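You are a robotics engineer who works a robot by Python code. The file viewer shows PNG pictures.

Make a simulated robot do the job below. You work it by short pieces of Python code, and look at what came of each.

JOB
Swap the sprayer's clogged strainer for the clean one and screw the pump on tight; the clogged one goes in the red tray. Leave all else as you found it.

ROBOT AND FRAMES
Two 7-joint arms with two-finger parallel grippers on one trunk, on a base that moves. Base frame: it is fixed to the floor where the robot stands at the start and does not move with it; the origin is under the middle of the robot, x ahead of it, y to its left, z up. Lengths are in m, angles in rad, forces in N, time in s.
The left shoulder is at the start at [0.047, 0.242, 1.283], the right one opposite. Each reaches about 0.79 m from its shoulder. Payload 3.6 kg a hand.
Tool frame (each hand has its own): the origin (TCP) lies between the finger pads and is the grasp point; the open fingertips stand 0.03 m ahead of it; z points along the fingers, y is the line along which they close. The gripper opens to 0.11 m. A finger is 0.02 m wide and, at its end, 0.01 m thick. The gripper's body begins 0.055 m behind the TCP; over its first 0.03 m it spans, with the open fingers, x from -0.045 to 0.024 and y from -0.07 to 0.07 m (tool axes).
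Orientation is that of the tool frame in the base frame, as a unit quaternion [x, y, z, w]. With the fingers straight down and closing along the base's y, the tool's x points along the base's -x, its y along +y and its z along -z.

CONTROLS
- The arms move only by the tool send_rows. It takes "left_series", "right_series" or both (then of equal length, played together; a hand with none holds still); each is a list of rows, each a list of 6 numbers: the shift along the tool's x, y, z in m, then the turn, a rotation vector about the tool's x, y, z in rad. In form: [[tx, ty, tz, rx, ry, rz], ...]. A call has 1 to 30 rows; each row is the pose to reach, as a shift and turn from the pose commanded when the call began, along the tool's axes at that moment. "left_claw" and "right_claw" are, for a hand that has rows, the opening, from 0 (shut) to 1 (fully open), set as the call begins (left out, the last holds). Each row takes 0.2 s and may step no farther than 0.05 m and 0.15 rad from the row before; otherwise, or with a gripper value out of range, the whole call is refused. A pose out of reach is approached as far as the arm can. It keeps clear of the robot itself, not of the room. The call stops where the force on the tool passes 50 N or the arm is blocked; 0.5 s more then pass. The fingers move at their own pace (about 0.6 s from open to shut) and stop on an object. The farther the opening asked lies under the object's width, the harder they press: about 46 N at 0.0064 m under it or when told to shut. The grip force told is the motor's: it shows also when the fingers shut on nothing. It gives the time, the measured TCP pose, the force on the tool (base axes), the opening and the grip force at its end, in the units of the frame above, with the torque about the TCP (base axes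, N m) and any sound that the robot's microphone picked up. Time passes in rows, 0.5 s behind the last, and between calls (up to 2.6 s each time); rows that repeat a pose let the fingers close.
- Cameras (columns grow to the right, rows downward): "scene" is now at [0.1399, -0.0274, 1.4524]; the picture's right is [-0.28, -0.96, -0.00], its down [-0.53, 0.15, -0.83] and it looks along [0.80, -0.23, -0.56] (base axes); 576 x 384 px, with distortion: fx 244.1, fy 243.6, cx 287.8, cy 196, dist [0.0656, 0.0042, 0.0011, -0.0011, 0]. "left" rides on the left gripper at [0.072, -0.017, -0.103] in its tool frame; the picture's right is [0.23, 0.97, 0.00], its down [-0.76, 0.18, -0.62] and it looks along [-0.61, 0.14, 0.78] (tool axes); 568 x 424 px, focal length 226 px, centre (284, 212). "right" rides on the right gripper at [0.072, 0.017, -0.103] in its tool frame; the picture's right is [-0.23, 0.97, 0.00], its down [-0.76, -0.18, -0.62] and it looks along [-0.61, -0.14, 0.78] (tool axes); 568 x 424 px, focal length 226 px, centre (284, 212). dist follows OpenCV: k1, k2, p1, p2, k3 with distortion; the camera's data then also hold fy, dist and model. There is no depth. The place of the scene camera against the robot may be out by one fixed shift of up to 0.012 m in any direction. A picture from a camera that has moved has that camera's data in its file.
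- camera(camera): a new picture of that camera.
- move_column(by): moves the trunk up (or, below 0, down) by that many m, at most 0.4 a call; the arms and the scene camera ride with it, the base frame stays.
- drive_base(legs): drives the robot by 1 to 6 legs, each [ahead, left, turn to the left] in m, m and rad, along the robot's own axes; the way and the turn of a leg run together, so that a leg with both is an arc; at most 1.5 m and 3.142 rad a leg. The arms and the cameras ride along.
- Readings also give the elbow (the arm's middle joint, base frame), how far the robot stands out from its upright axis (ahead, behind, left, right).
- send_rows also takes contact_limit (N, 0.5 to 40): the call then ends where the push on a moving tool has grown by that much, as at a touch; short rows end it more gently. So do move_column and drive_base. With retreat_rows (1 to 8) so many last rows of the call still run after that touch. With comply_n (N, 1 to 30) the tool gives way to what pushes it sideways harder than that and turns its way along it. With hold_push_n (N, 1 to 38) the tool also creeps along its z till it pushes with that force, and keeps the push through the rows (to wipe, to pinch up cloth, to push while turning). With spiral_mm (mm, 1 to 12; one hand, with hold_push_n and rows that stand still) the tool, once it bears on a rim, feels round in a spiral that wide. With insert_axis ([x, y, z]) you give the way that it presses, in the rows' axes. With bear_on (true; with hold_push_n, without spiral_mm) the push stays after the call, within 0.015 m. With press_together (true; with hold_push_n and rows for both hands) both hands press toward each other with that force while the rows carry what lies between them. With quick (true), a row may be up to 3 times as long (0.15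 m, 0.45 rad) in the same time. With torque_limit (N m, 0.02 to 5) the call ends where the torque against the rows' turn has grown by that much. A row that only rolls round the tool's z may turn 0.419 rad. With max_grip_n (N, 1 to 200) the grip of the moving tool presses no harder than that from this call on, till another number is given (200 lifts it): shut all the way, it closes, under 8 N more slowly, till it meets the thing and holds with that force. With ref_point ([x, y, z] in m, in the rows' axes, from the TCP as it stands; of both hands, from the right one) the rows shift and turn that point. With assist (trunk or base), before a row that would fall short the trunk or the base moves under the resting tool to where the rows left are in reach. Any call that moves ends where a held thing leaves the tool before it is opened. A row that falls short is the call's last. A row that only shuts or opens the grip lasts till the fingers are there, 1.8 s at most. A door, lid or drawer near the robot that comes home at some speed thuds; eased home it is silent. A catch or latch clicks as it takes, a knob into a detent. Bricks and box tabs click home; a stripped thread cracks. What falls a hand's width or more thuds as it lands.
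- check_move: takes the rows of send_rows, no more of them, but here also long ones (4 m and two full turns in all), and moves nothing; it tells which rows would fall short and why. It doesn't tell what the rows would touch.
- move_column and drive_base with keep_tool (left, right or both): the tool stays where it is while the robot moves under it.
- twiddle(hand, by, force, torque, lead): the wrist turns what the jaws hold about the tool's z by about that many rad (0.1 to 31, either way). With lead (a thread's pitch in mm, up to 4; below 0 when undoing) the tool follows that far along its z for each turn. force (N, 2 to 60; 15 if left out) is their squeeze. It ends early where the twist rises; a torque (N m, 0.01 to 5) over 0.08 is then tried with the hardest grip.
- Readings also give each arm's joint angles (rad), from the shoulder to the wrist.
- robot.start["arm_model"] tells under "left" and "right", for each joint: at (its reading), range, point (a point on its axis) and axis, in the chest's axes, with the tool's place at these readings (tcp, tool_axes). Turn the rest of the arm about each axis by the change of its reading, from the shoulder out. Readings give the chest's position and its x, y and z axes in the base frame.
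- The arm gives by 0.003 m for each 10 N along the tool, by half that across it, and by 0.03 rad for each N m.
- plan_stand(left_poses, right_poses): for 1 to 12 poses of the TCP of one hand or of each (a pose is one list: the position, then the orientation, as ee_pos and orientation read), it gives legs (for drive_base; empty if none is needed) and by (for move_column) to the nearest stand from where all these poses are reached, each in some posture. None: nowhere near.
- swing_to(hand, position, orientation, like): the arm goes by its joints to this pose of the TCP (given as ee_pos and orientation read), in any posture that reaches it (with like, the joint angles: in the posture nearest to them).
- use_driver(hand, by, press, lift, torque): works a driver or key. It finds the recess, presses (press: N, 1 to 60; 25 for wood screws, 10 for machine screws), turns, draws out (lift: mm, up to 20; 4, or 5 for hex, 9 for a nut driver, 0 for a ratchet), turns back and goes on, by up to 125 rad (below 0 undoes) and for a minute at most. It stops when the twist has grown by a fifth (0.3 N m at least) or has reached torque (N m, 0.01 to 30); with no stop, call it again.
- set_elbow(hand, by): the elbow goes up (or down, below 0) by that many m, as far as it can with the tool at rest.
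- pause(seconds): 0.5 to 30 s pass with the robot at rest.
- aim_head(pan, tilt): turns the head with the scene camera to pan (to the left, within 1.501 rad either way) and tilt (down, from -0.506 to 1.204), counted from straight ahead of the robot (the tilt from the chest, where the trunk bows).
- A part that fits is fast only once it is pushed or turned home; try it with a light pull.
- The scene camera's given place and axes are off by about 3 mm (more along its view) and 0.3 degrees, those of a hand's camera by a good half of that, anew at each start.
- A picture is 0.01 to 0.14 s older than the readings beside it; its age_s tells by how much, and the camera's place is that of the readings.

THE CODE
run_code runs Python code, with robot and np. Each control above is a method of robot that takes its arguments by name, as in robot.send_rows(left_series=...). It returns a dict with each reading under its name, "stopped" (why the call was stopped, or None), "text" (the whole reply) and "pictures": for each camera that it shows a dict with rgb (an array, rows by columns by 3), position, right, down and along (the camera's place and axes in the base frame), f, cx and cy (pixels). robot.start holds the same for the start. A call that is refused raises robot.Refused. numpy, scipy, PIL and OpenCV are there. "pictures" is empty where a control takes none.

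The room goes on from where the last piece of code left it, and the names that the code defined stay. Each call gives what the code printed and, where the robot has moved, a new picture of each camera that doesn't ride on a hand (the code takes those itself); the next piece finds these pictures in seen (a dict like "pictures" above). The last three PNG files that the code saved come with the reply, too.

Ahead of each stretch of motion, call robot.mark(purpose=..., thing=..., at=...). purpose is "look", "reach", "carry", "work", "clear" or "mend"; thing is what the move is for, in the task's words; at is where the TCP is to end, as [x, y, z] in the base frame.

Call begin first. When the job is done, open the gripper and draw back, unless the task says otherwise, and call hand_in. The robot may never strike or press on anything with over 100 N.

Request:
begin()

```text
The code runs in /workdir/runs/start0.
t: 0.0
left_ee_pos: [0.41, -0.0417, 1.2726]
left_orientation: [-0.002, 1.0, 0.0, 0.0]
left_contact_force: [-0.2, 0.1, 0.4]
left_ft_torque: [0.02, 0.0, -0.04]
left_opening: 0.11
left_grip_force: 0.1
left_joint angles: [2.166, 0.063, -1.649, 1.415, 2.735, -1.969, 1.988]
left_elbow: [0.3217, 0.2298, 1.4373]
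right_ee_pos: [0.2724, -0.403, 1.2728]
right_orientation: [0.0, 1.0, 0.0, 0.0]
right_contact_force: [-0.8, 0.4, -0.5]
right_ft_torque: [0.02, 0.0, 0.0]
right_opening: 0.1101
right_grip_force: 0.1
right_joint angles: [0.422, 2.475, -0.248, 2.176, 2.859, -1.55, 0.658]
right_elbow: [-0.006, -0.439, 1.5192]
trunk travel left (down, up): [-0.398, 0.365]
robot x, y, heading: [0.0015, 0.0005, 0.003]
stands out: [0.466, 0.27, 0.303, 0.512]
chest position: [0.0274, 0.0006, 1.2846]
chest axes: [[0.9972, 0.0, -0.0745], [0.0, 1.0, 0.0002], [0.0745, -0.0002, 0.9972]]
head pan, tilt: [-0.279, 0.588]
at 0 s; pictures: scene
```

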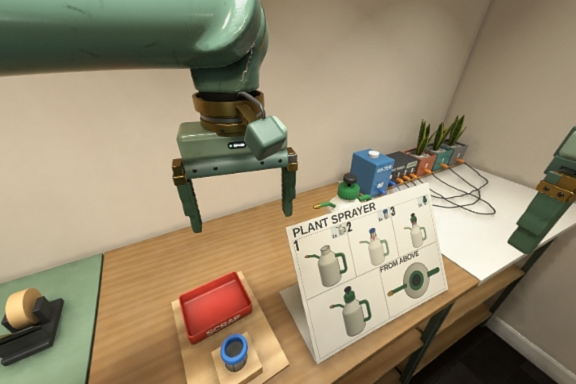

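```python
from PIL import Image
import cv2, json
print(robot.start.keys())
print(robot.start['text'])
print(robot.start['arm_model'])
def save(p,name,scale=2):
    im=Image.fromarray(np.asarray(p['rgb']).astype(np.uint8))
    im=im.resize((int(im.width*scale),int(im.height*scale)),Image.LANCZOS)
    im.save(name)
P={}
for c in ['scene','left','right']:
    r=robot.camera(camera=c)
    p=r['pictures'][c]
    P[c]=p
    print({k:v for k,v in p.items() if k!='rgb'})
    save(p,c+'.png',2.5)
```

```text
dict_keys(['stopped', 'text', 't', 'left_ee_pos', 'left_orientation', 'left_contact_force', 'left_ft_torque', 'left_opening', 'left_grip_force', 'left_joint angles', 'left_elbow', 'right_ee_pos', 'right_orientation', 'right_contact_force', 'right_ft_torque', 'right_opening', 'right_grip_force', 'right_joint angles', 'right_elbow', 'trunk travel left (down, up)', 'robot x, y, heading', 'stands out', 'chest position', 'chest axes', 'head pan, tilt', 'pictures', 'arm_model'])
t: 0.0
left_ee_pos: [0.41, -0.0417, 1.2726]
left_orientation: [-0.002, 1.0, 0.0, 0.0]
left_contact_force: [-0.2, 0.1, 0.4]
left_ft_torque: [0.02, 0.0, -0.04]
left_opening: 0.11
left_grip_force: 0.1
left_joint angles: [2.166, 0.063, -1.649, 1.415, 2.735, -1.969, 1.988]
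left_elbow: [0.3217, 0.2298, 1.4373]
right_ee_pos: [0.2724, -0.403, 1.2728]
right_orientation: [0.0, 1.0, 0.0, 0.0]
right_contact_force: [-0.8, 0.4, -0.5]
right_ft_torque: [0.02, 0.0, 0.0]
right_opening: 0.1101
right_grip_force: 0.1
right_joint angles: [0.422, 2.475, -0.248, 2.176, 2.859, -1.55, 0.658]
right_elbow: [-0.006, -0.439, 1.5192]
trunk travel left (down, up): [-0.398, 0.365]
robot x, y, heading: [0.0015, 0.0005, 0.003]
stands out: [0.466, 0.27, 0.303, 0.512]
chest position: [0.0274, 0.0006, 1.2846]
chest axes: [[0.9972, 0.0, -0.0745], [0.0, 1.0, 0.0002], [0.0745, -0.0002, 0.9972]]
head pan, tilt: [-0.279, 0.588]
{'left': {'at': [2.16543, 0.06283, -1.64969, 1.41494, 2.73545, -1.96856, 1.98828], 'range': [[-1.15192, 2.96706], [-0.40143, 2.56563], [-2.56563, 2.56563], [0.03491, 2.51327], [-2.86234, 2.86234], [-2.86234, 2.86234], [-3.00197, 3.00197]], 'point': [[0.0195, 0.1739, 0.0002], [0.0195, 0.2419, 0.0002], [0.0969, 0.2478, 0.0525], [0.2802, 0.2326, 0.1738], [0.3241, 0.1492, 0.1954], [0.3678, -0.0414, 0.2066], [0.3719, -0.0414, 0.1517]], 'axis': [[0.0, -1.0, 0.0002], [-0.5605, 0.0002, 0.8282], [-0.8265, -0.0629, -0.5594], [0.5547, 0.0785, -0.8284], [-0.2231, 0.9731, -0.0572], [-0.827, 0.3502, 0.4398], [-0.0745, 0.0001, 0.9972]], 'slides': [False, False, False, False, False, False, False], 'tcp': [0.382, -0.0414, 0.0171], 'tool_axes': [[-0.9972, -0.0012, -0.0745], [-0.0012, 1.0, -0.0001], [0.0745, -0.0001, -0.9972]]}, 'right': {'at': [0.42185, 2.47418, -0.24784, 2.1766, 2.85972, -1.54915, 0.65834], 'range': [[-1.15192, 2.96706], [-0.40143, 2.56563], [-2.56563, 2.56563], [0.03491, 2.51327], [-2.86234, 2.86234], [-2.86234, 2.86234], [-3.00197, 3.00197]], 'point': [[0.0195, -0.1734, 0.0003], [0.0195, -0.2415, 0.0003], [-0.0106, -0.2994, 0.0673], [-0.0533, -0.4402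, 0.2314], [0.0433, -0.4403, 0.2349], [0.2316, -0.4023, 0.1966], [0.2357, -0.4023, 0.1418]], 'axis': [[0.0, -1.0, 0.0002], [-0.9122, -0.0001, -0.4098], [-0.3218, -0.6188, 0.7166], [-0.0221, 0.7615, 0.6477], [0.9614, 0.194, -0.1953], [0.5653, -0.6854, -0.459], [0.0746, -0.0004, -0.9972]], 'slides': [False, False, False, False, False, False, False], 'tcp': [0.2458, -0.4024, 0.0072], 'tool_axes': [[-0.9972, 0.0004, -0.0746], [0.0004, 1.0, -0.0003], [0.0746, -0.0004, -0.9972]]}}
{'position': array([ 0.1399, -0.0274,  1.4524]), 'right': array([-2.755e-01, -9.613e-01, -1.000e-04]), 'down': array([-0.5338,  0.1531, -0.8316]), 'along': array([ 0.7995, -0.2291, -0.5553]), 'f': 244.1, 'cx': 287.8, 'cy': 196.0, 'fy': 243.6, 'dist': array([ 0.0656,  0.0042,  0.0011, -0.0011,  0.    ]), 'model': 'radial', 'age_s': 0.042}
{'position': array([ 0.3376, -0.0576,  1.3755]), 'right': array([-0.2286,  0.9735,  0.0011]), 'down': array([0.7616, 0.1782, 0.6231]), 'along': array([ 0.6063,  0.1432, -0.7821]), 'f': 226.5, 'cx': 284.0, 'cy': 212.0, 'age_s': 0.04}
{'position': array([ 0.2007, -0.3859,  1.3743]), 'right': array([0.2276, 0.9738, 0.    ]), 'down': array([ 0.7618, -0.1781,  0.6228]), 'along': array([ 0.6065, -0.1416, -0.7824]), 'f': 226.5, 'cx': 284.0, 'cy': 212.0, 'age_s': 0.024}
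at 0 s; pictures: scene.png, left.png, right.png
```

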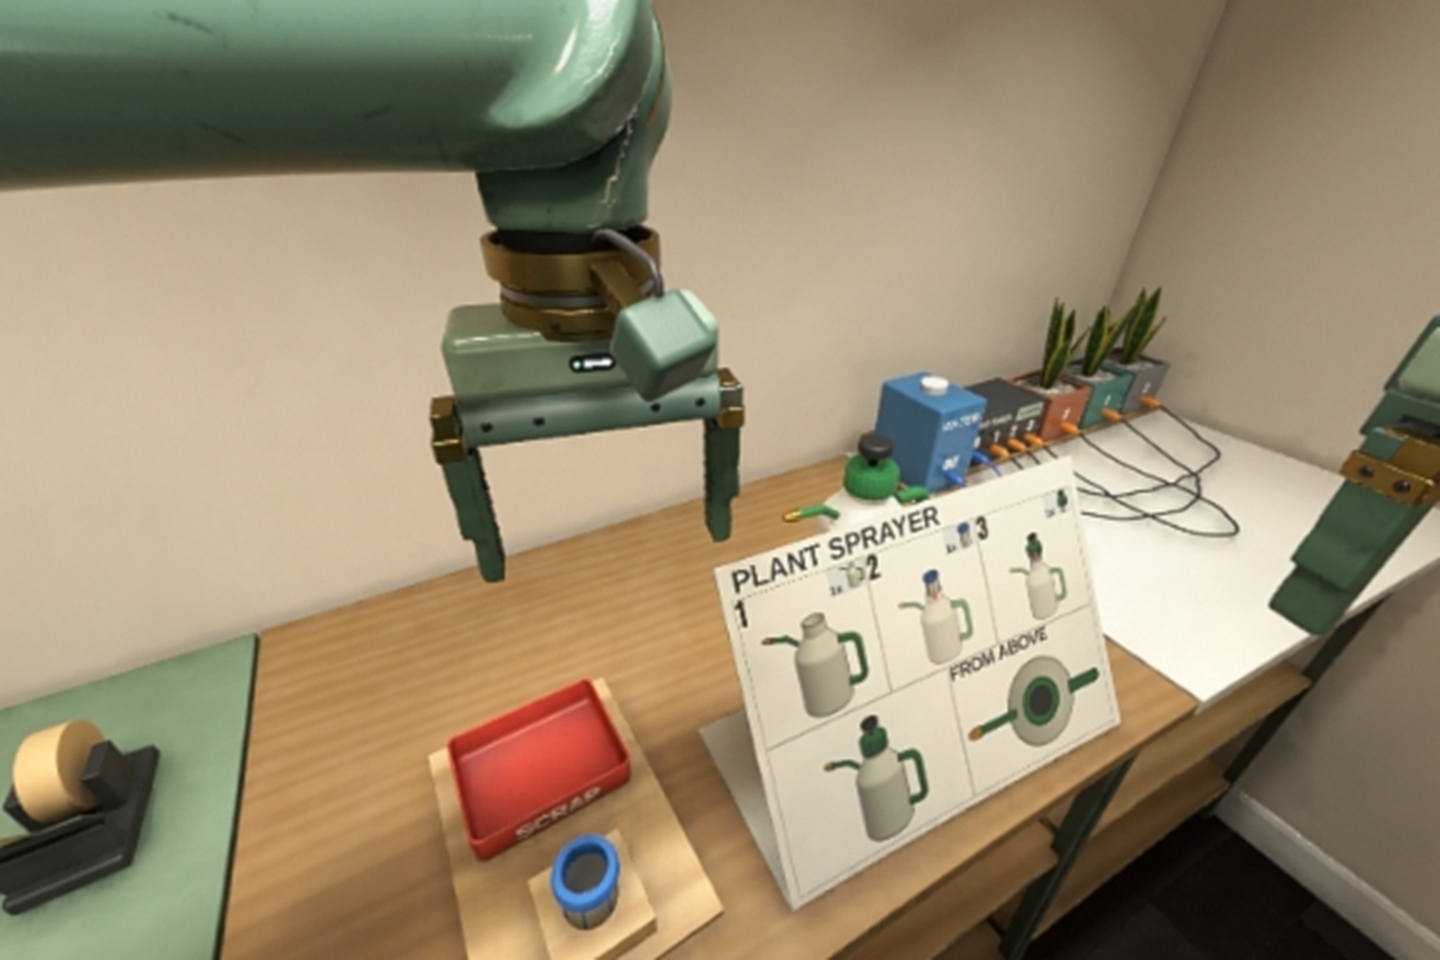

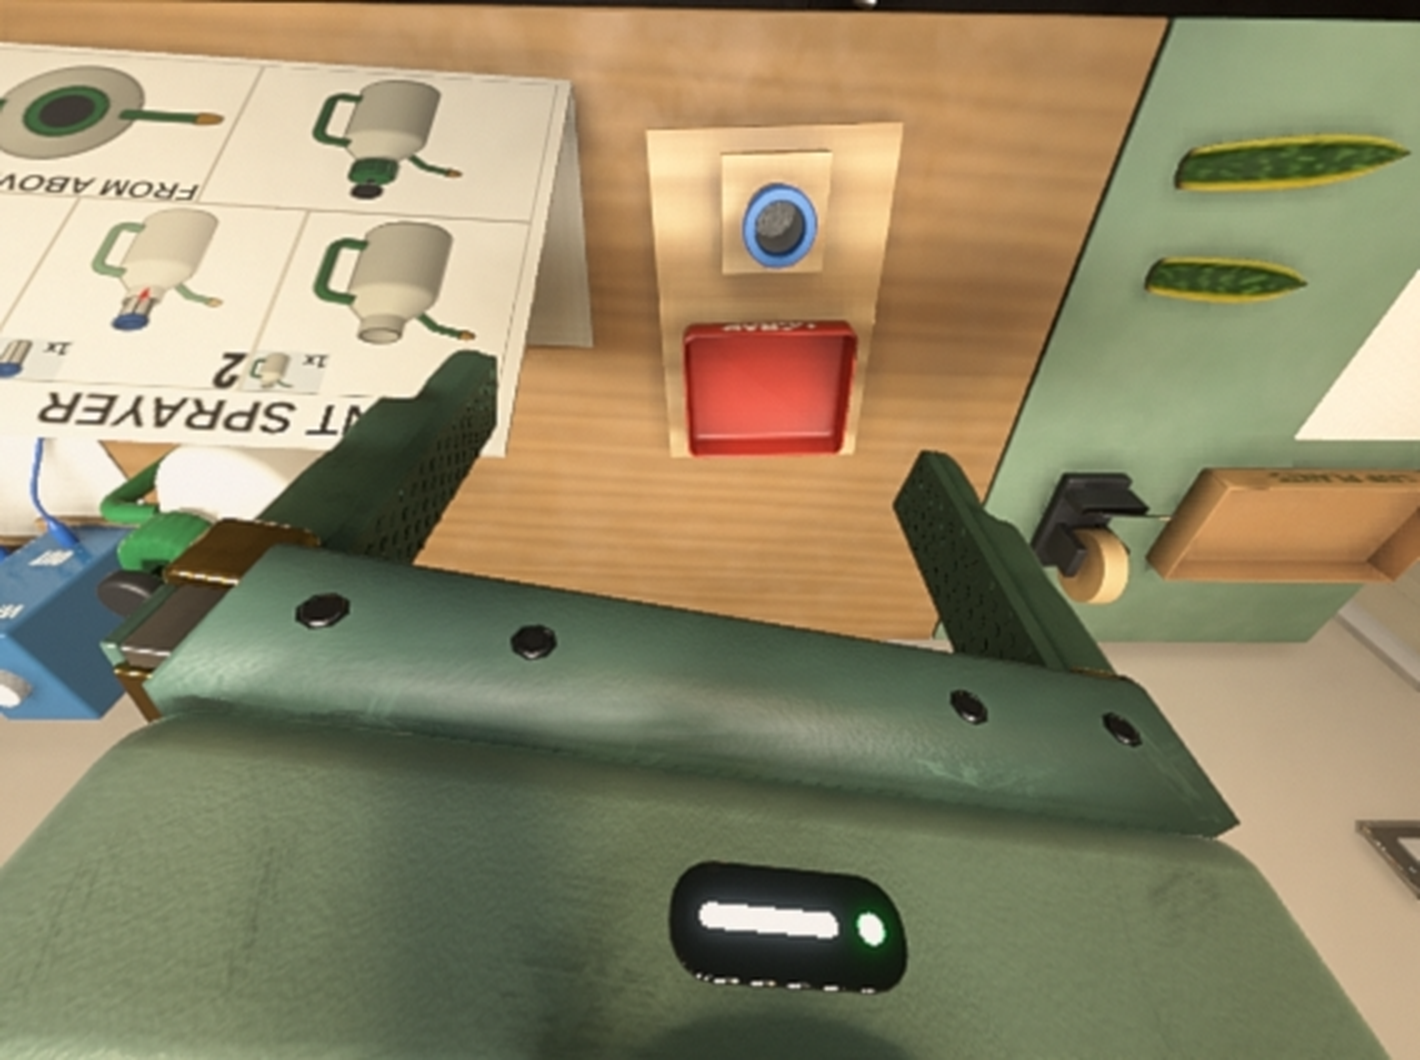

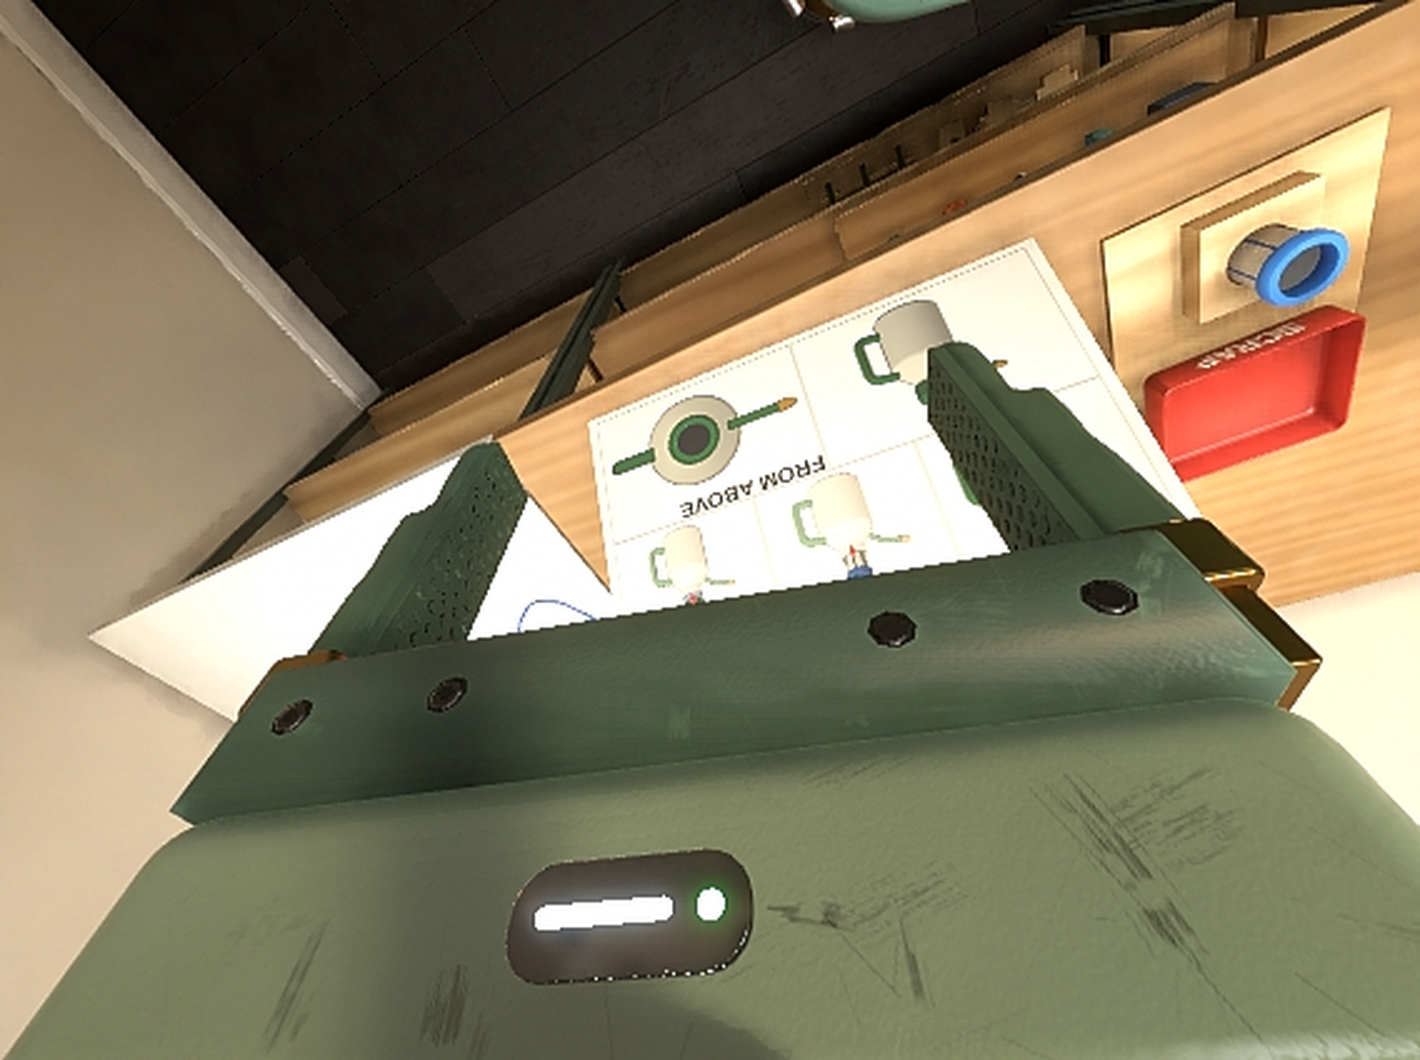

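```python
from scipy.spatial.transform import Rotation as Rot
def ray(p,u,v):
    fx=p['f'];fy=p.get('fy',fx)
    if 'dist' in p and p['dist'] is not None:
        K=np.array([[fx,0,p['cx']],[0,fy,p['cy']],[0,0,1.]])
        x,y=cv2.undistortPoints(np.array([[[u,v]]],float),K,np.array(p['dist'],float))[0,0]
    else:
        x=(u-p['cx'])/fx;y=(v-p['cy'])/fy
    d=np.array(p['along'])+x*np.array(p['right'])+y*np.array(p['down'])
    return np.array(p['position'],float),d/np.linalg.norm(d)
def proj(p,X):
    d=np.array(X,float)-np.array(p['position'])
    z=d@p['along'];x=d@p['right']/z;y=d@p['down']/z
    fx=p['f'];fy=p.get('fy',fx)
    if 'dist' in p and p['dist'] is not None:
        k1,k2,p1,p2,k3=p['dist'];r2=x*x+y*y
        s=1+k1*r2+k2*r2*r2+k3*r2**3
        x,y=x*s+2*p1*x*y+p2*(r2+2*x*x),y*s+p1*(r2+2*y*y)+2*p2*x*y
    return np.array([fx*x+p['cx'],fy*y+p['cy']])
def tri(*obs):
    A=np.zeros((3,3));b=np.zeros(3);rs=[]
    for p,u,v in obs:
        o,d=ray(p,u,v);M=np.eye(3)-np.outer(d,d);A+=M;b+=M@o;rs.append((o,M))
    X=np.linalg.solve(A,b)
    return X.round(4),[round(float(np.linalg.norm(M@(X-o))),4) for o,M in rs]
def onz(p,u,v,z):
    o,d=ray(p,u,v);return (o+d*(z-o[2])/d[2]).round(4)
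from PIL import ImageDraw
def crop(p,box,name,scale=8,grid=10,pts=()):
    im=Image.fromarray(np.asarray(p['rgb']).astype(np.uint8)).crop(box)
    im=im.resize((im.width*scale,im.height*scale),Image.BICUBIC)
    d=ImageDraw.Draw(im)
    if grid:
        for x in range((box[0]//grid+1)*grid,box[2],grid):
            X=(x-box[0]+.5)*scale;d.line([(X,0),(X,8)],fill='yellow');d.text((X+2,8),str(x),fill='red')
        for y in range((box[1]//grid+1)*grid,box[3],grid):
            Y=(y-box[1]+.5)*scale;d.line([(0,Y),(8,Y)],fill='yellow');d.text((10,Y-4),str(y),fill='red')
    for q in pts:
        X=(q[0]-box[0]+.5)*scale;Y=(q[1]-box[1]+.5)*scale
        d.ellipse([X-1.5,Y-1.5,X+1.5,Y+1.5],fill='magenta')
    im.save(name)
S0,L0,R0=P['scene'],P['left'],P['right']
def s(p,u,v,k=2.5): return (p,(u+.5)/k-.5,(v+.5)/k-.5)
print('strainer top',tri(s(S0,586,872),s(L0,780,225),s(R0,1303,267)))
print('board corner near right',tri(s(S0,722,911),s(L0,647,130),s(R0,1102,240)))
print('card bottom left',tri(s(S0,795,909),s(L0,572,81),s(R0,1033,238)))
print('card top left',tri(s(S0,715,570),s(L0,503,456)))
print('card bottom right',tri(s(S0,1120,722),s(R0,588,421)))
print('knob',tri(s(S0,876,441),s(L0,125,595)))
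print('tray near right',tri(s(S0,629,760),s(L0,685,330),s(R0,1150,385)))
crop(S0,(270,140,460,380),'a.png',5,20)
crop(S0,(300,160,390,220),'b.png',14)
crop(L0,(0,130,160,290),'c.png',7)
```

```text
strainer top (array([0.4021, 0.0074, 0.9341]), [0.0015, 0.0016, 0.0008])
board corner near right (array([ 0.3754, -0.0963,  0.8607]), [0.0004, 0.0014, 0.0012])
card bottom left (array([ 0.3591, -0.1537,  0.8647]), [0.0021, 0.002, 0.0008])
card top left (array([ 0.5198, -0.1313,  1.1083]), [0.0003, 0.0003])
card bottom right (array([ 0.4362, -0.5681,  0.8573]), [0.001, 0.001])
knob (array([ 0.6761, -0.3648,  1.115 ]), [0.0008, 0.0008])
tray near right (array([ 0.5094, -0.0408,  0.8849]), [0.0054, 0.0022, 0.0036])
at 0 s; pictures: a.png, b.png, c.png
```

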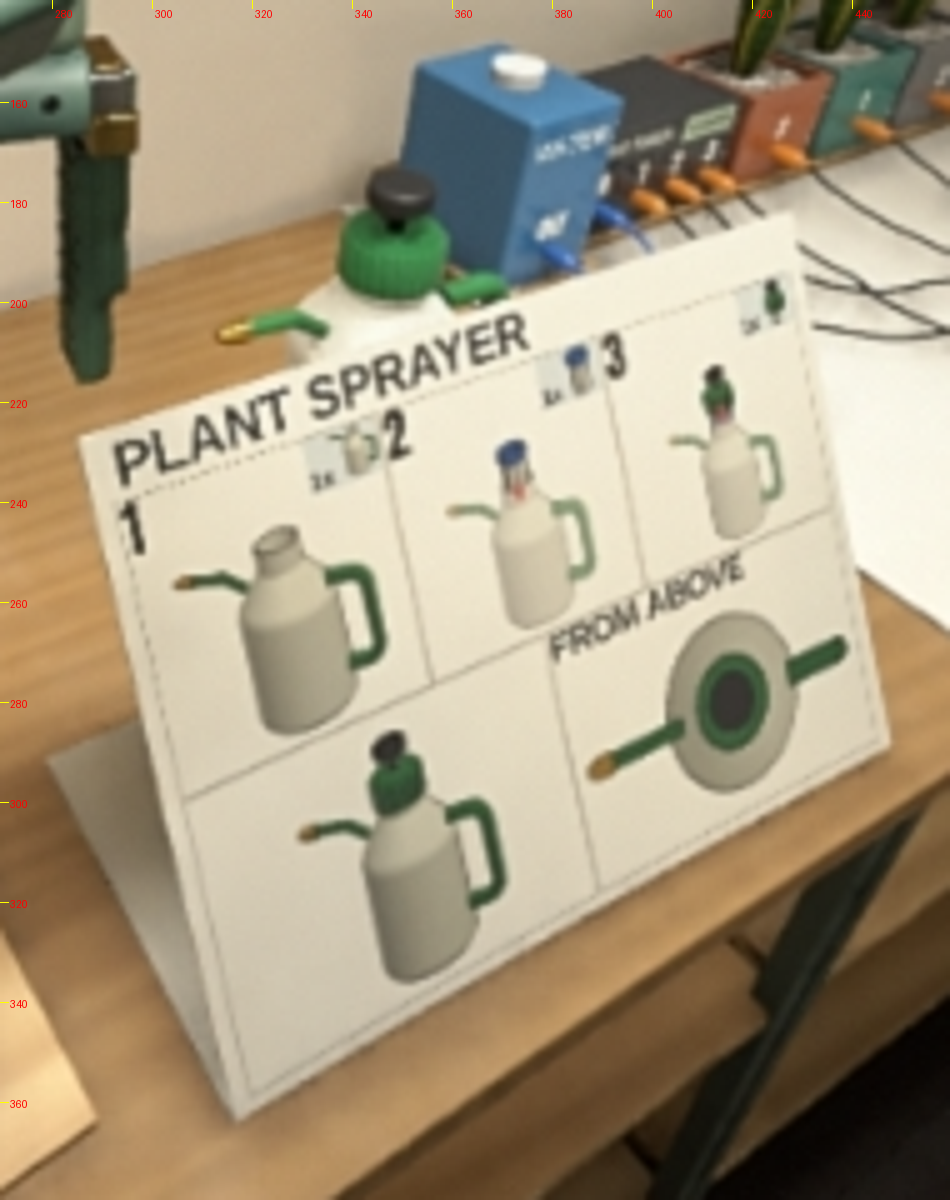

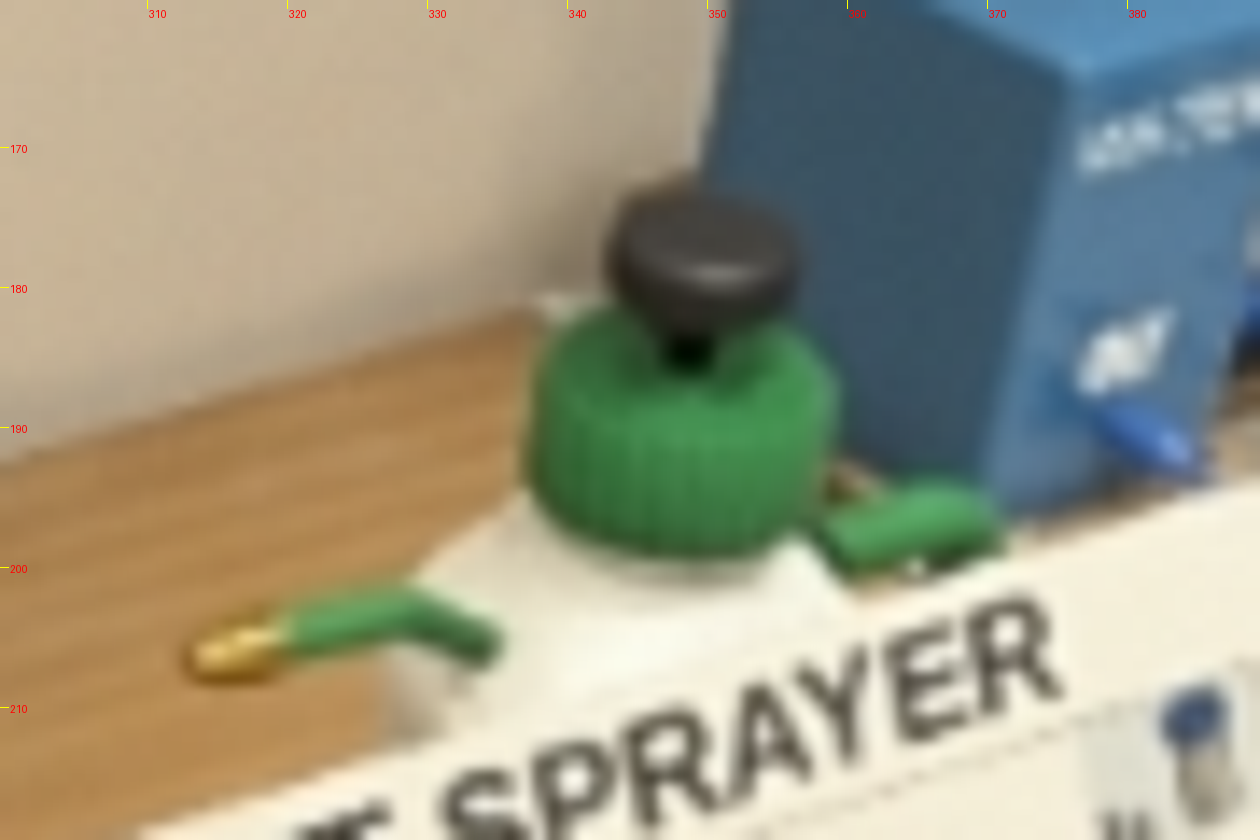

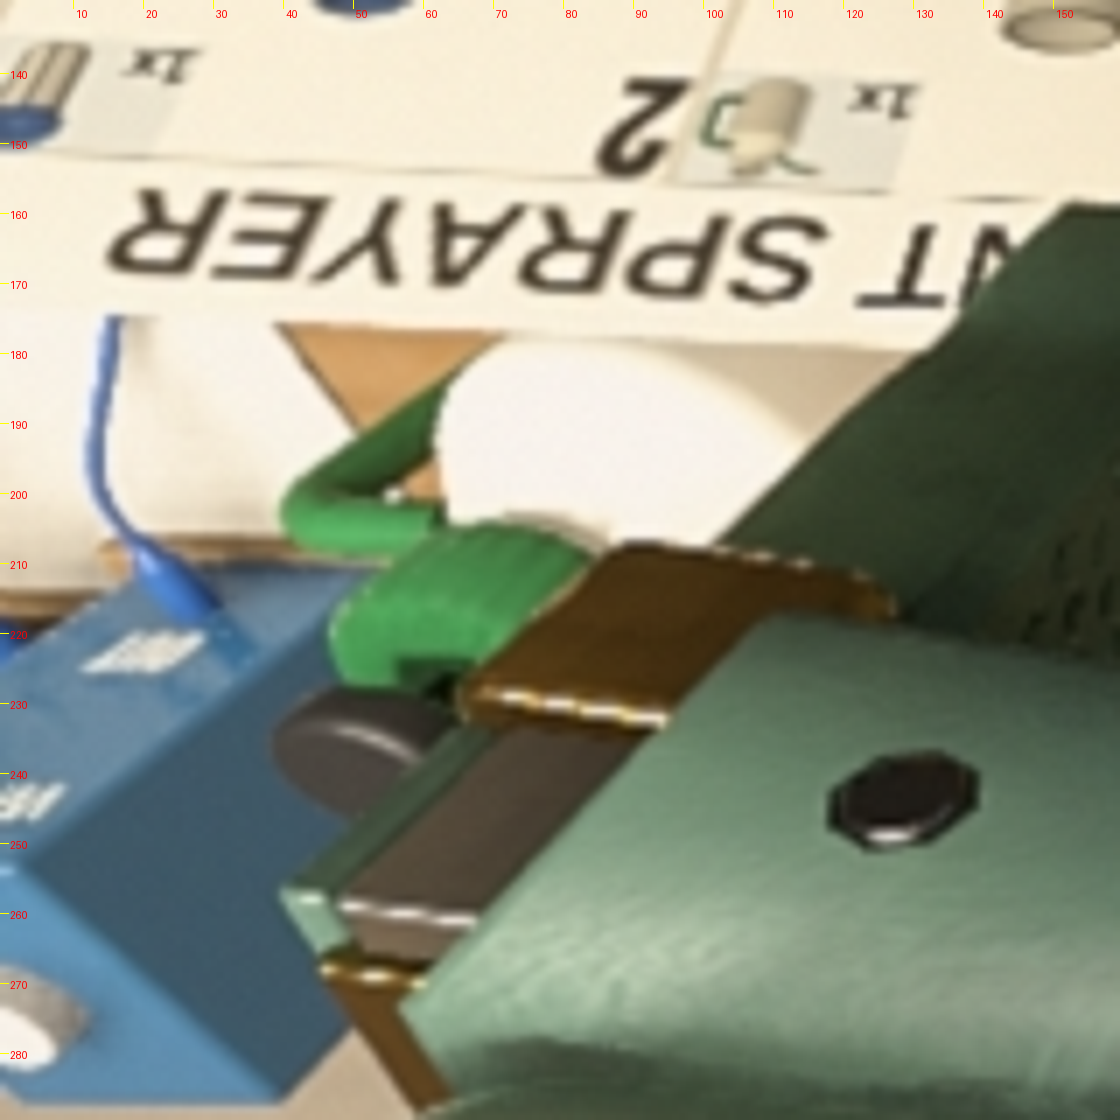

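```python
zt=0.857
for n,(p,u,v) in {'back edge L':s(S0,260,632),'back edge R':s(S0,845,455),'front edge':s(S0,845,955),'front R corner':s(S0,1195,712),'card foot':s(S0,699,733),'card foot L':s(L0,592,347),'front L':s(L0,1170,17),'back L':s(L0,935,638),'front L2':s(L0,300,5),'board':s(L0,902,123),'board2':s(L0,672,457),'board3':s(L0,855,455)}.items():
    print(n,onz(p,u,v,zt))
print('tank cap',tri((S0,373.5,153),(L0,1,276)))
print('tank corner top near-left',tri((S0,376,164.5),(L0,4,253)))
print('tank corner top far-left',tri((S0,353,152.5),(L0,40,287)))
print('handle corner',tri((S0,368,196.5),(L0,42.5,203)))
print('handle root',tri((S0,359.5,198.5),(L0,60,205.3)))
print('knob top',tri((S0,350,176.3),(L0,49,240)))
print('card top right',onz(S0,428.5,182,1.108))
for z in [1.0,1.02,1.04,1.06]: print(z,'nozzle',onz(S0,313.5,206.5,z),onz(S0,334,205.5,z),'handle',onz(S0,368,196.5,z))
crop(S0,(355,185,440,270),'a.png',13)
crop(R0,(460,60,560,140),'b.png',12)
crop(L0,(0,20,220,160),'c.png',6)
```

```text
back edge L [0.8482 0.3755 0.857 ]
back edge R [ 1.0503 -0.5377  0.857 ]
front edge [ 0.3211 -0.1841  0.857 ]
front R corner [ 0.4286 -0.6569  0.857 ]
card foot [ 0.5442 -0.1192  0.857 ]
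card foot L [ 0.552  -0.1202  0.857 ]
front L [0.2336 0.2393 0.857 ]
back L [0.8533 0.3819 0.857 ]
front L2 [ 0.3624 -0.335   0.857 ]
board [0.3295 0.0872 0.857 ]
board2 [ 0.6516 -0.0255  0.857 ]
board3 [0.605  0.1626 0.857 ]
tank cap (array([ 0.972 , -0.6438,  1.0261]), [0.0012, 0.0012])
tank corner top near-left (array([ 0.8694, -0.59  ,  1.0276]), [0.0005, 0.0005])
tank corner top far-left (array([ 0.9853, -0.5541,  1.035 ]), [0.002, 0.002])
handle corner (array([ 0.7042, -0.4604,  1.0114]), [0.0025, 0.0025])
handle root (array([ 0.7052, -0.4313,  1.0086]), [0.0028, 0.0028])
knob top (array([ 0.6856, -0.3709,  1.1104]), [0.0027, 0.0027])
card top right [ 0.5966 -0.5568  1.108 ]
1.0 nozzle [ 0.712  -0.2751  1.    ] [ 0.6994 -0.339   1.    ] handle [ 0.7154 -0.4683  1.    ]
1.02 nozzle [ 0.6867 -0.2642  1.02  ] [ 0.6746 -0.3252  1.02  ] handle [ 0.69   -0.4488  1.02  ]
1.04 nozzle [ 0.6614 -0.2532  1.04  ] [ 0.6499 -0.3114  1.04  ] handle [ 0.6645 -0.4293  1.04  ]
1.06 nozzle [ 0.6361 -0.2423  1.06  ] [ 0.6252 -0.2977  1.06  ] handle [ 0.6391 -0.4098  1.06  ]
at 0 s; pictures: a.png, b.png, c.png
```

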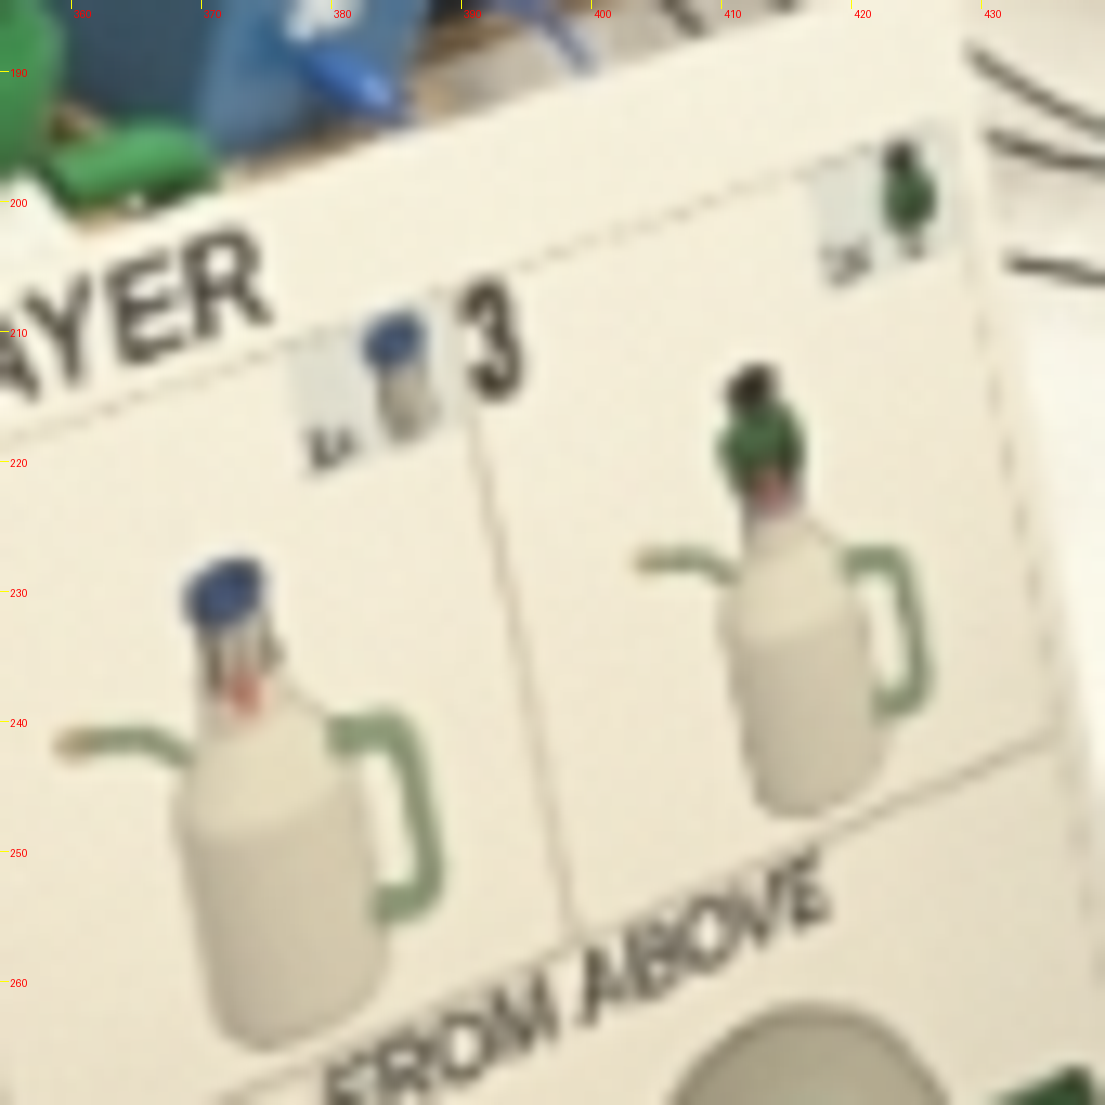

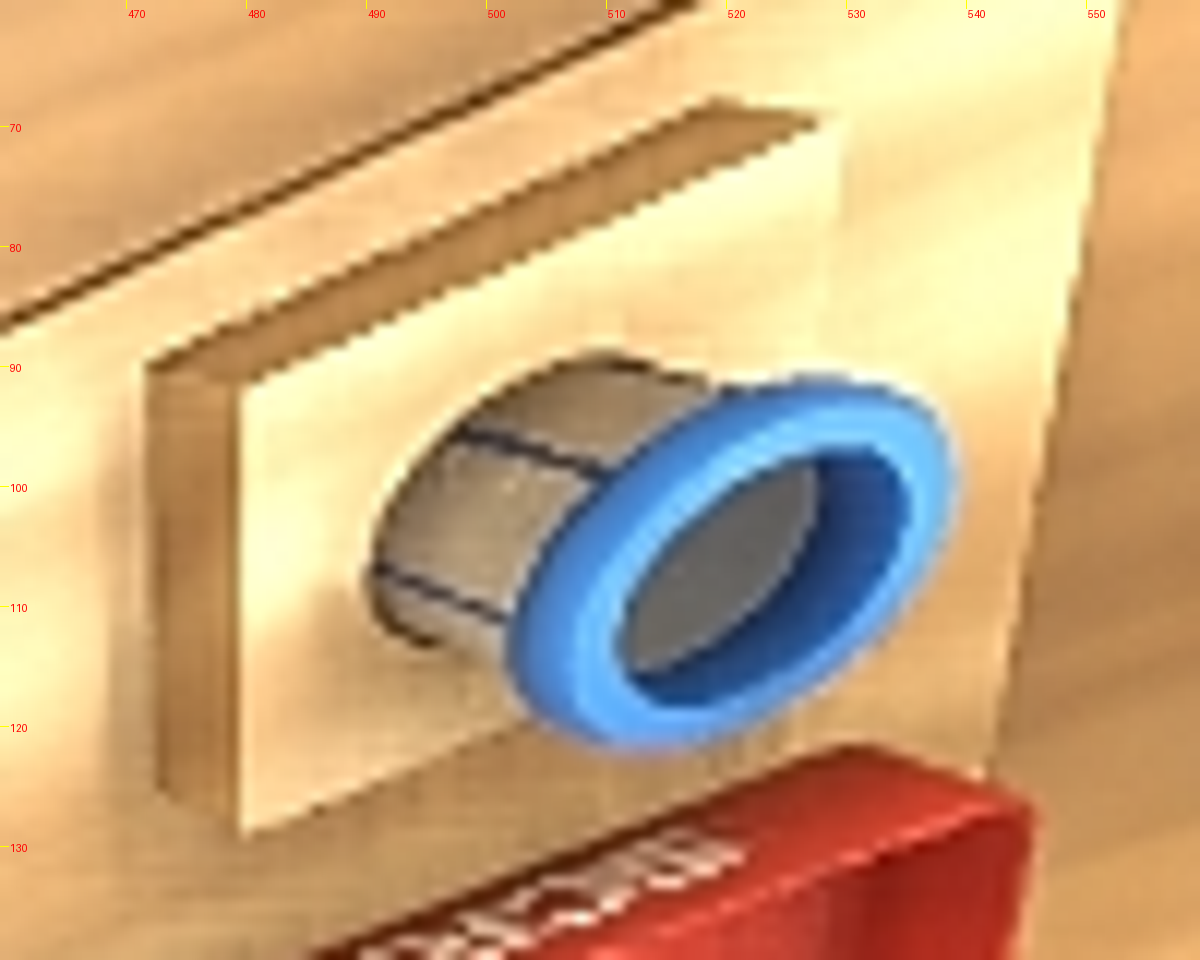

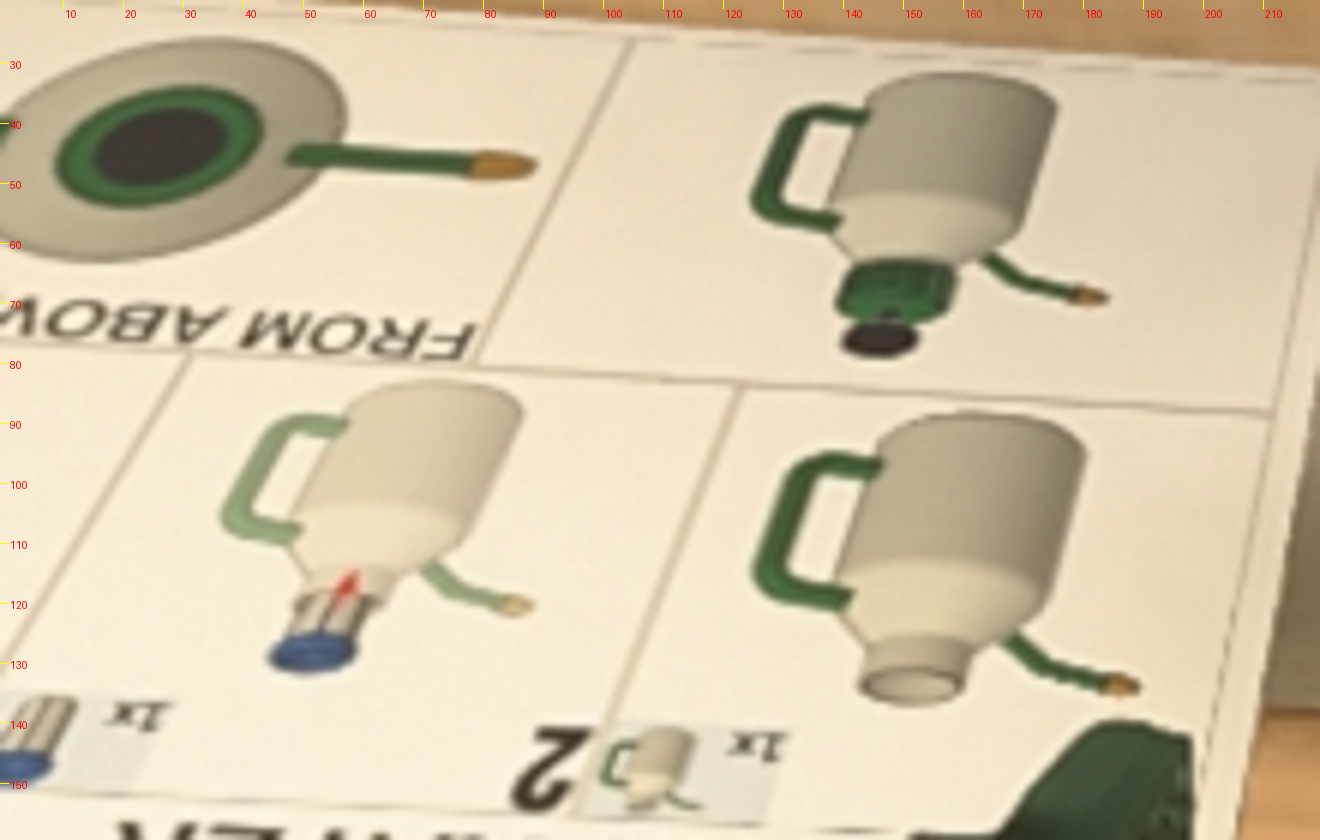

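```python
for z in [0.05,0.1,0.2,0.3]:
    print(z,[onz(*s(R0,u,v),z) for u,v in [(840,25),(790,8),(880,20),(965,2)]])
AM=robot.start['arm_model']
def fk(h,q,full=False):
    m=AM[h];R=np.eye(3);t=np.zeros(3);pts=[]
    for i in range(7):
        a=np.array(m['axis'][i]);a=a/np.linalg.norm(a);p=np.array(m['point'][i])
        pts.append(R@p+t)
        Ri=Rot.from_rotvec(a*(q[i]-m['at'][i])).as_matrix()
        t=R@(p-Ri@p)+t;R=R@Ri
    P_=R@np.array(m['tcp'])+t;Rt=R@np.array(m['tool_axes']).T
    return (P_,Rt,pts) if full else (P_,Rt)
st=robot.start
Cp=np.array(st['chest position']);CR=np.array(st['chest axes']).T
for h in ['left','right']:
    p,R=fk(h,st[h+'_joint angles']);print(Cp+CR@p,(CR@R).round(3))
def frame(z,y):
    z=np.array(z,float);z/=np.linalg.norm(z);y=np.array(y,float);y=y-z*(y@z);y/=np.linalg.norm(y)
    return np.column_stack([np.cross(y,z),y,z])
def quat(R): return Rot.from_matrix(R).as_quat().tolist()
def down(yaw): return frame([0,0,-1],[-np.sin(yaw),np.cos(yaw),0])
th=np.radians(12.3);nT=np.array([np.cos(th),np.sin(th),0]);lT=np.array([-np.sin(th),np.cos(th),0]);Z=np.array([0,0,1.])
B=np.array([0.68,-0.367,0])
Lp=[list(B+Z*z)+quat(down(y)) for z in [1.08,1.2] for y in [0,-1.0]]
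for tilt in [0.5,0.8,1.2]:
    Rh=frame(lT*np.sin(tilt)-Z*np.cos(tilt),-nT)
    Rp=[list(B-0.09*lT+Z*1.0)+quat(Rh)]
    print(tilt,robot.plan_stand(left_poses=Lp,right_poses=Rp)['text'])
print(robot.plan_stand(left_poses=Lp)['text'])
print(robot.plan_stand(right_poses=Lp)['text'])
crop(R0,(280,0,480,110),'a.png',6)
```

```text
0.05 [array([ 0.179 , -0.1487,  0.05  ]), array([ 0.1374, -0.2307,  0.05  ]), array([ 0.1883, -0.0804,  0.05  ]), array([0.1981, 0.0626, 0.05  ])]
0.1 [array([ 0.1798, -0.1577,  0.1   ]), array([ 0.1397, -0.2365,  0.1   ]), array([ 0.1888, -0.0919,  0.1   ]), array([0.1982, 0.0457, 0.1   ])]
0.2 [array([ 0.1814, -0.1756,  0.2   ]), array([ 0.1445, -0.2483,  0.2   ]), array([ 0.1897, -0.115 ,  0.2   ]), array([0.1984, 0.0118, 0.2   ])]
0.3 [array([ 0.1831, -0.1935,  0.3   ]), array([ 0.1493, -0.26  ,  0.3   ]), array([ 0.1906, -0.138 ,  0.3   ]), array([ 0.1986, -0.0221,  0.3   ])]
[ 0.40965268 -0.04079526  1.27359214] [[-1.    -0.     0.001]
 [-0.     1.    -0.   ]
 [-0.001 -0.    -1.   ]]
[ 0.27302744 -0.40222645  1.27364444] [[-1.     0.     0.   ]
 [ 0.     1.    -0.002]
 [-0.    -0.002 -1.   ]]
0.5 legs: [[0.15, -0.525, 0.0]]
by: -0.1
0.8 legs: [[0.15, -0.525, 0.0]]
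by: -0.1
1.2 legs: [[0.15, -0.6, 0.0]]
by: -0.2
legs: [[0.075, -0.15, 0.0], [0.0, 0.0, -1.047]]
by: 0.0
legs: [[0.075, -0.15, 0.0], [0.0, 0.0, 0.524]]
by: 0.0
at 0 s; pictures: scene, a.png
```

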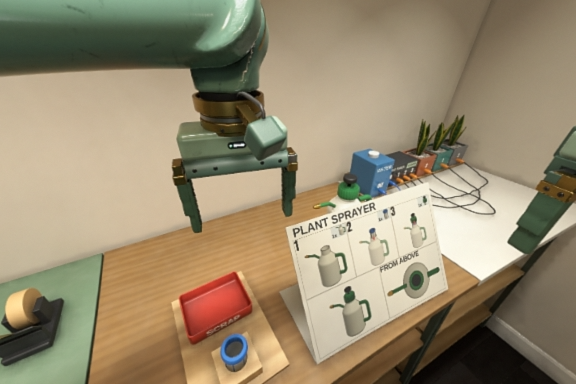

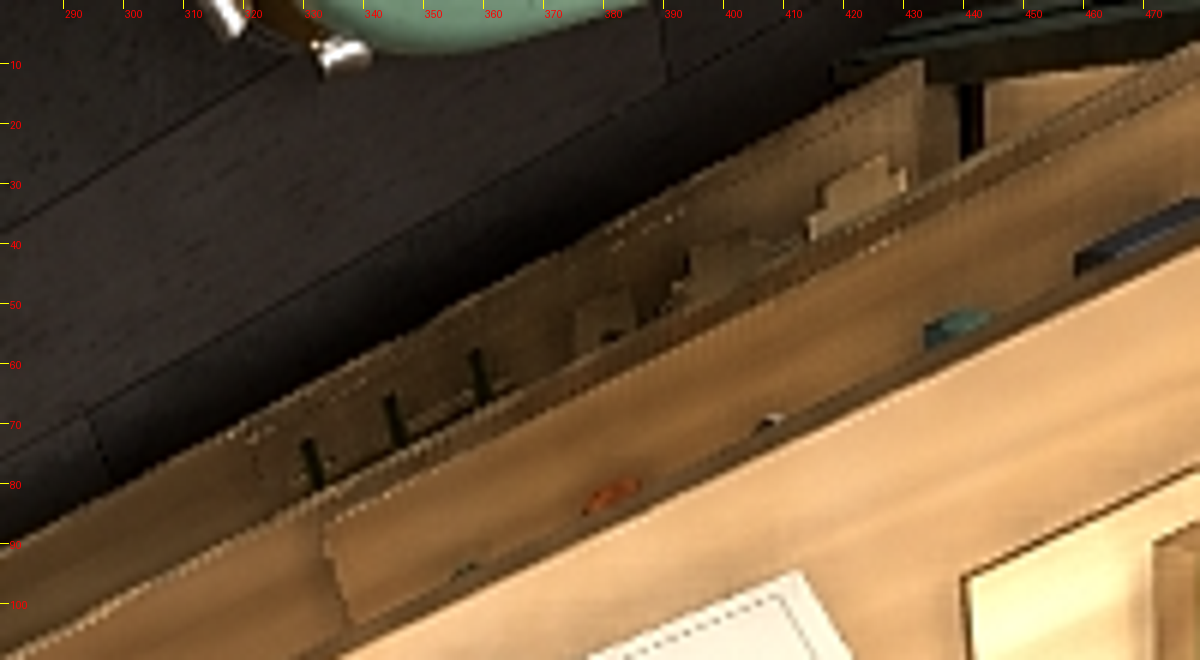

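```python
def nl(X): X=np.array(X);return np.array([X@nT,X@lT,X[2]]).round(4)
def W(n,l,z): return n*nT+l*lT+z*Z
robot.mark(purpose='look',thing='floor on the way to the sprayer',at=[0.2724,-0.403,1.2728])
r=robot.aim_head(pan=-1.15,tilt=1.1)
print(r['text'])
S1=robot.camera(camera='scene')['pictures']['scene']
pts=[proj(S1,W(n,l,0)) for n in [-0.27,0,0.24] for l in np.arange(-0.8,0.01,0.05)]+[proj(S1,W(0.279,l,z)) for z in np.arange(0,0.86,0.05) for l in [-0.65,-0.25]]
crop(S1,(0,0,576,384),'a.png',3,50,pts)
```

```text
t: 1.6
left_ee_pos: [0.41, -0.0417, 1.2725]
left_orientation: [-0.002, 1.0, 0.0, 0.0]
left_contact_force: [0.0, -0.7, 0.3]
left_ft_torque: [0.01, 0.02, -0.04]
left_opening: 0.11
left_grip_force: 0.1
left_joint angles: [2.166, 0.063, -1.649, 1.415, 2.735, -1.969, 1.988]
left_elbow: [0.3217, 0.2298, 1.4373]
right_ee_pos: [0.2724, -0.403, 1.2728]
right_orientation: [0.0, 1.0, 0.0, 0.0]
right_contact_force: [-0.1, -0.4, 1.0]
right_ft_torque: [-0.02, 0.0, -0.01]
right_opening: 0.1101
right_grip_force: 0.1
right_joint angles: [0.422, 2.475, -0.248, 2.176, 2.859, -1.55, 0.658]
right_elbow: [-0.006, -0.439, 1.5192]
trunk travel left (down, up): [-0.398, 0.365]
robot x, y, heading: [0.0015, 0.0005, 0.003]
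stands out: [0.466, 0.27, 0.303, 0.512]
chest position: [0.0273, 0.0006, 1.2846]
chest axes: [[0.9972, 0.0, -0.0745], [0.0, 1.0, 0.0002], [0.0745, -0.0002, 0.9972]]
head pan, tilt: [-1.148, 1.1]
at 2 s; pictures: scene, a.png
```

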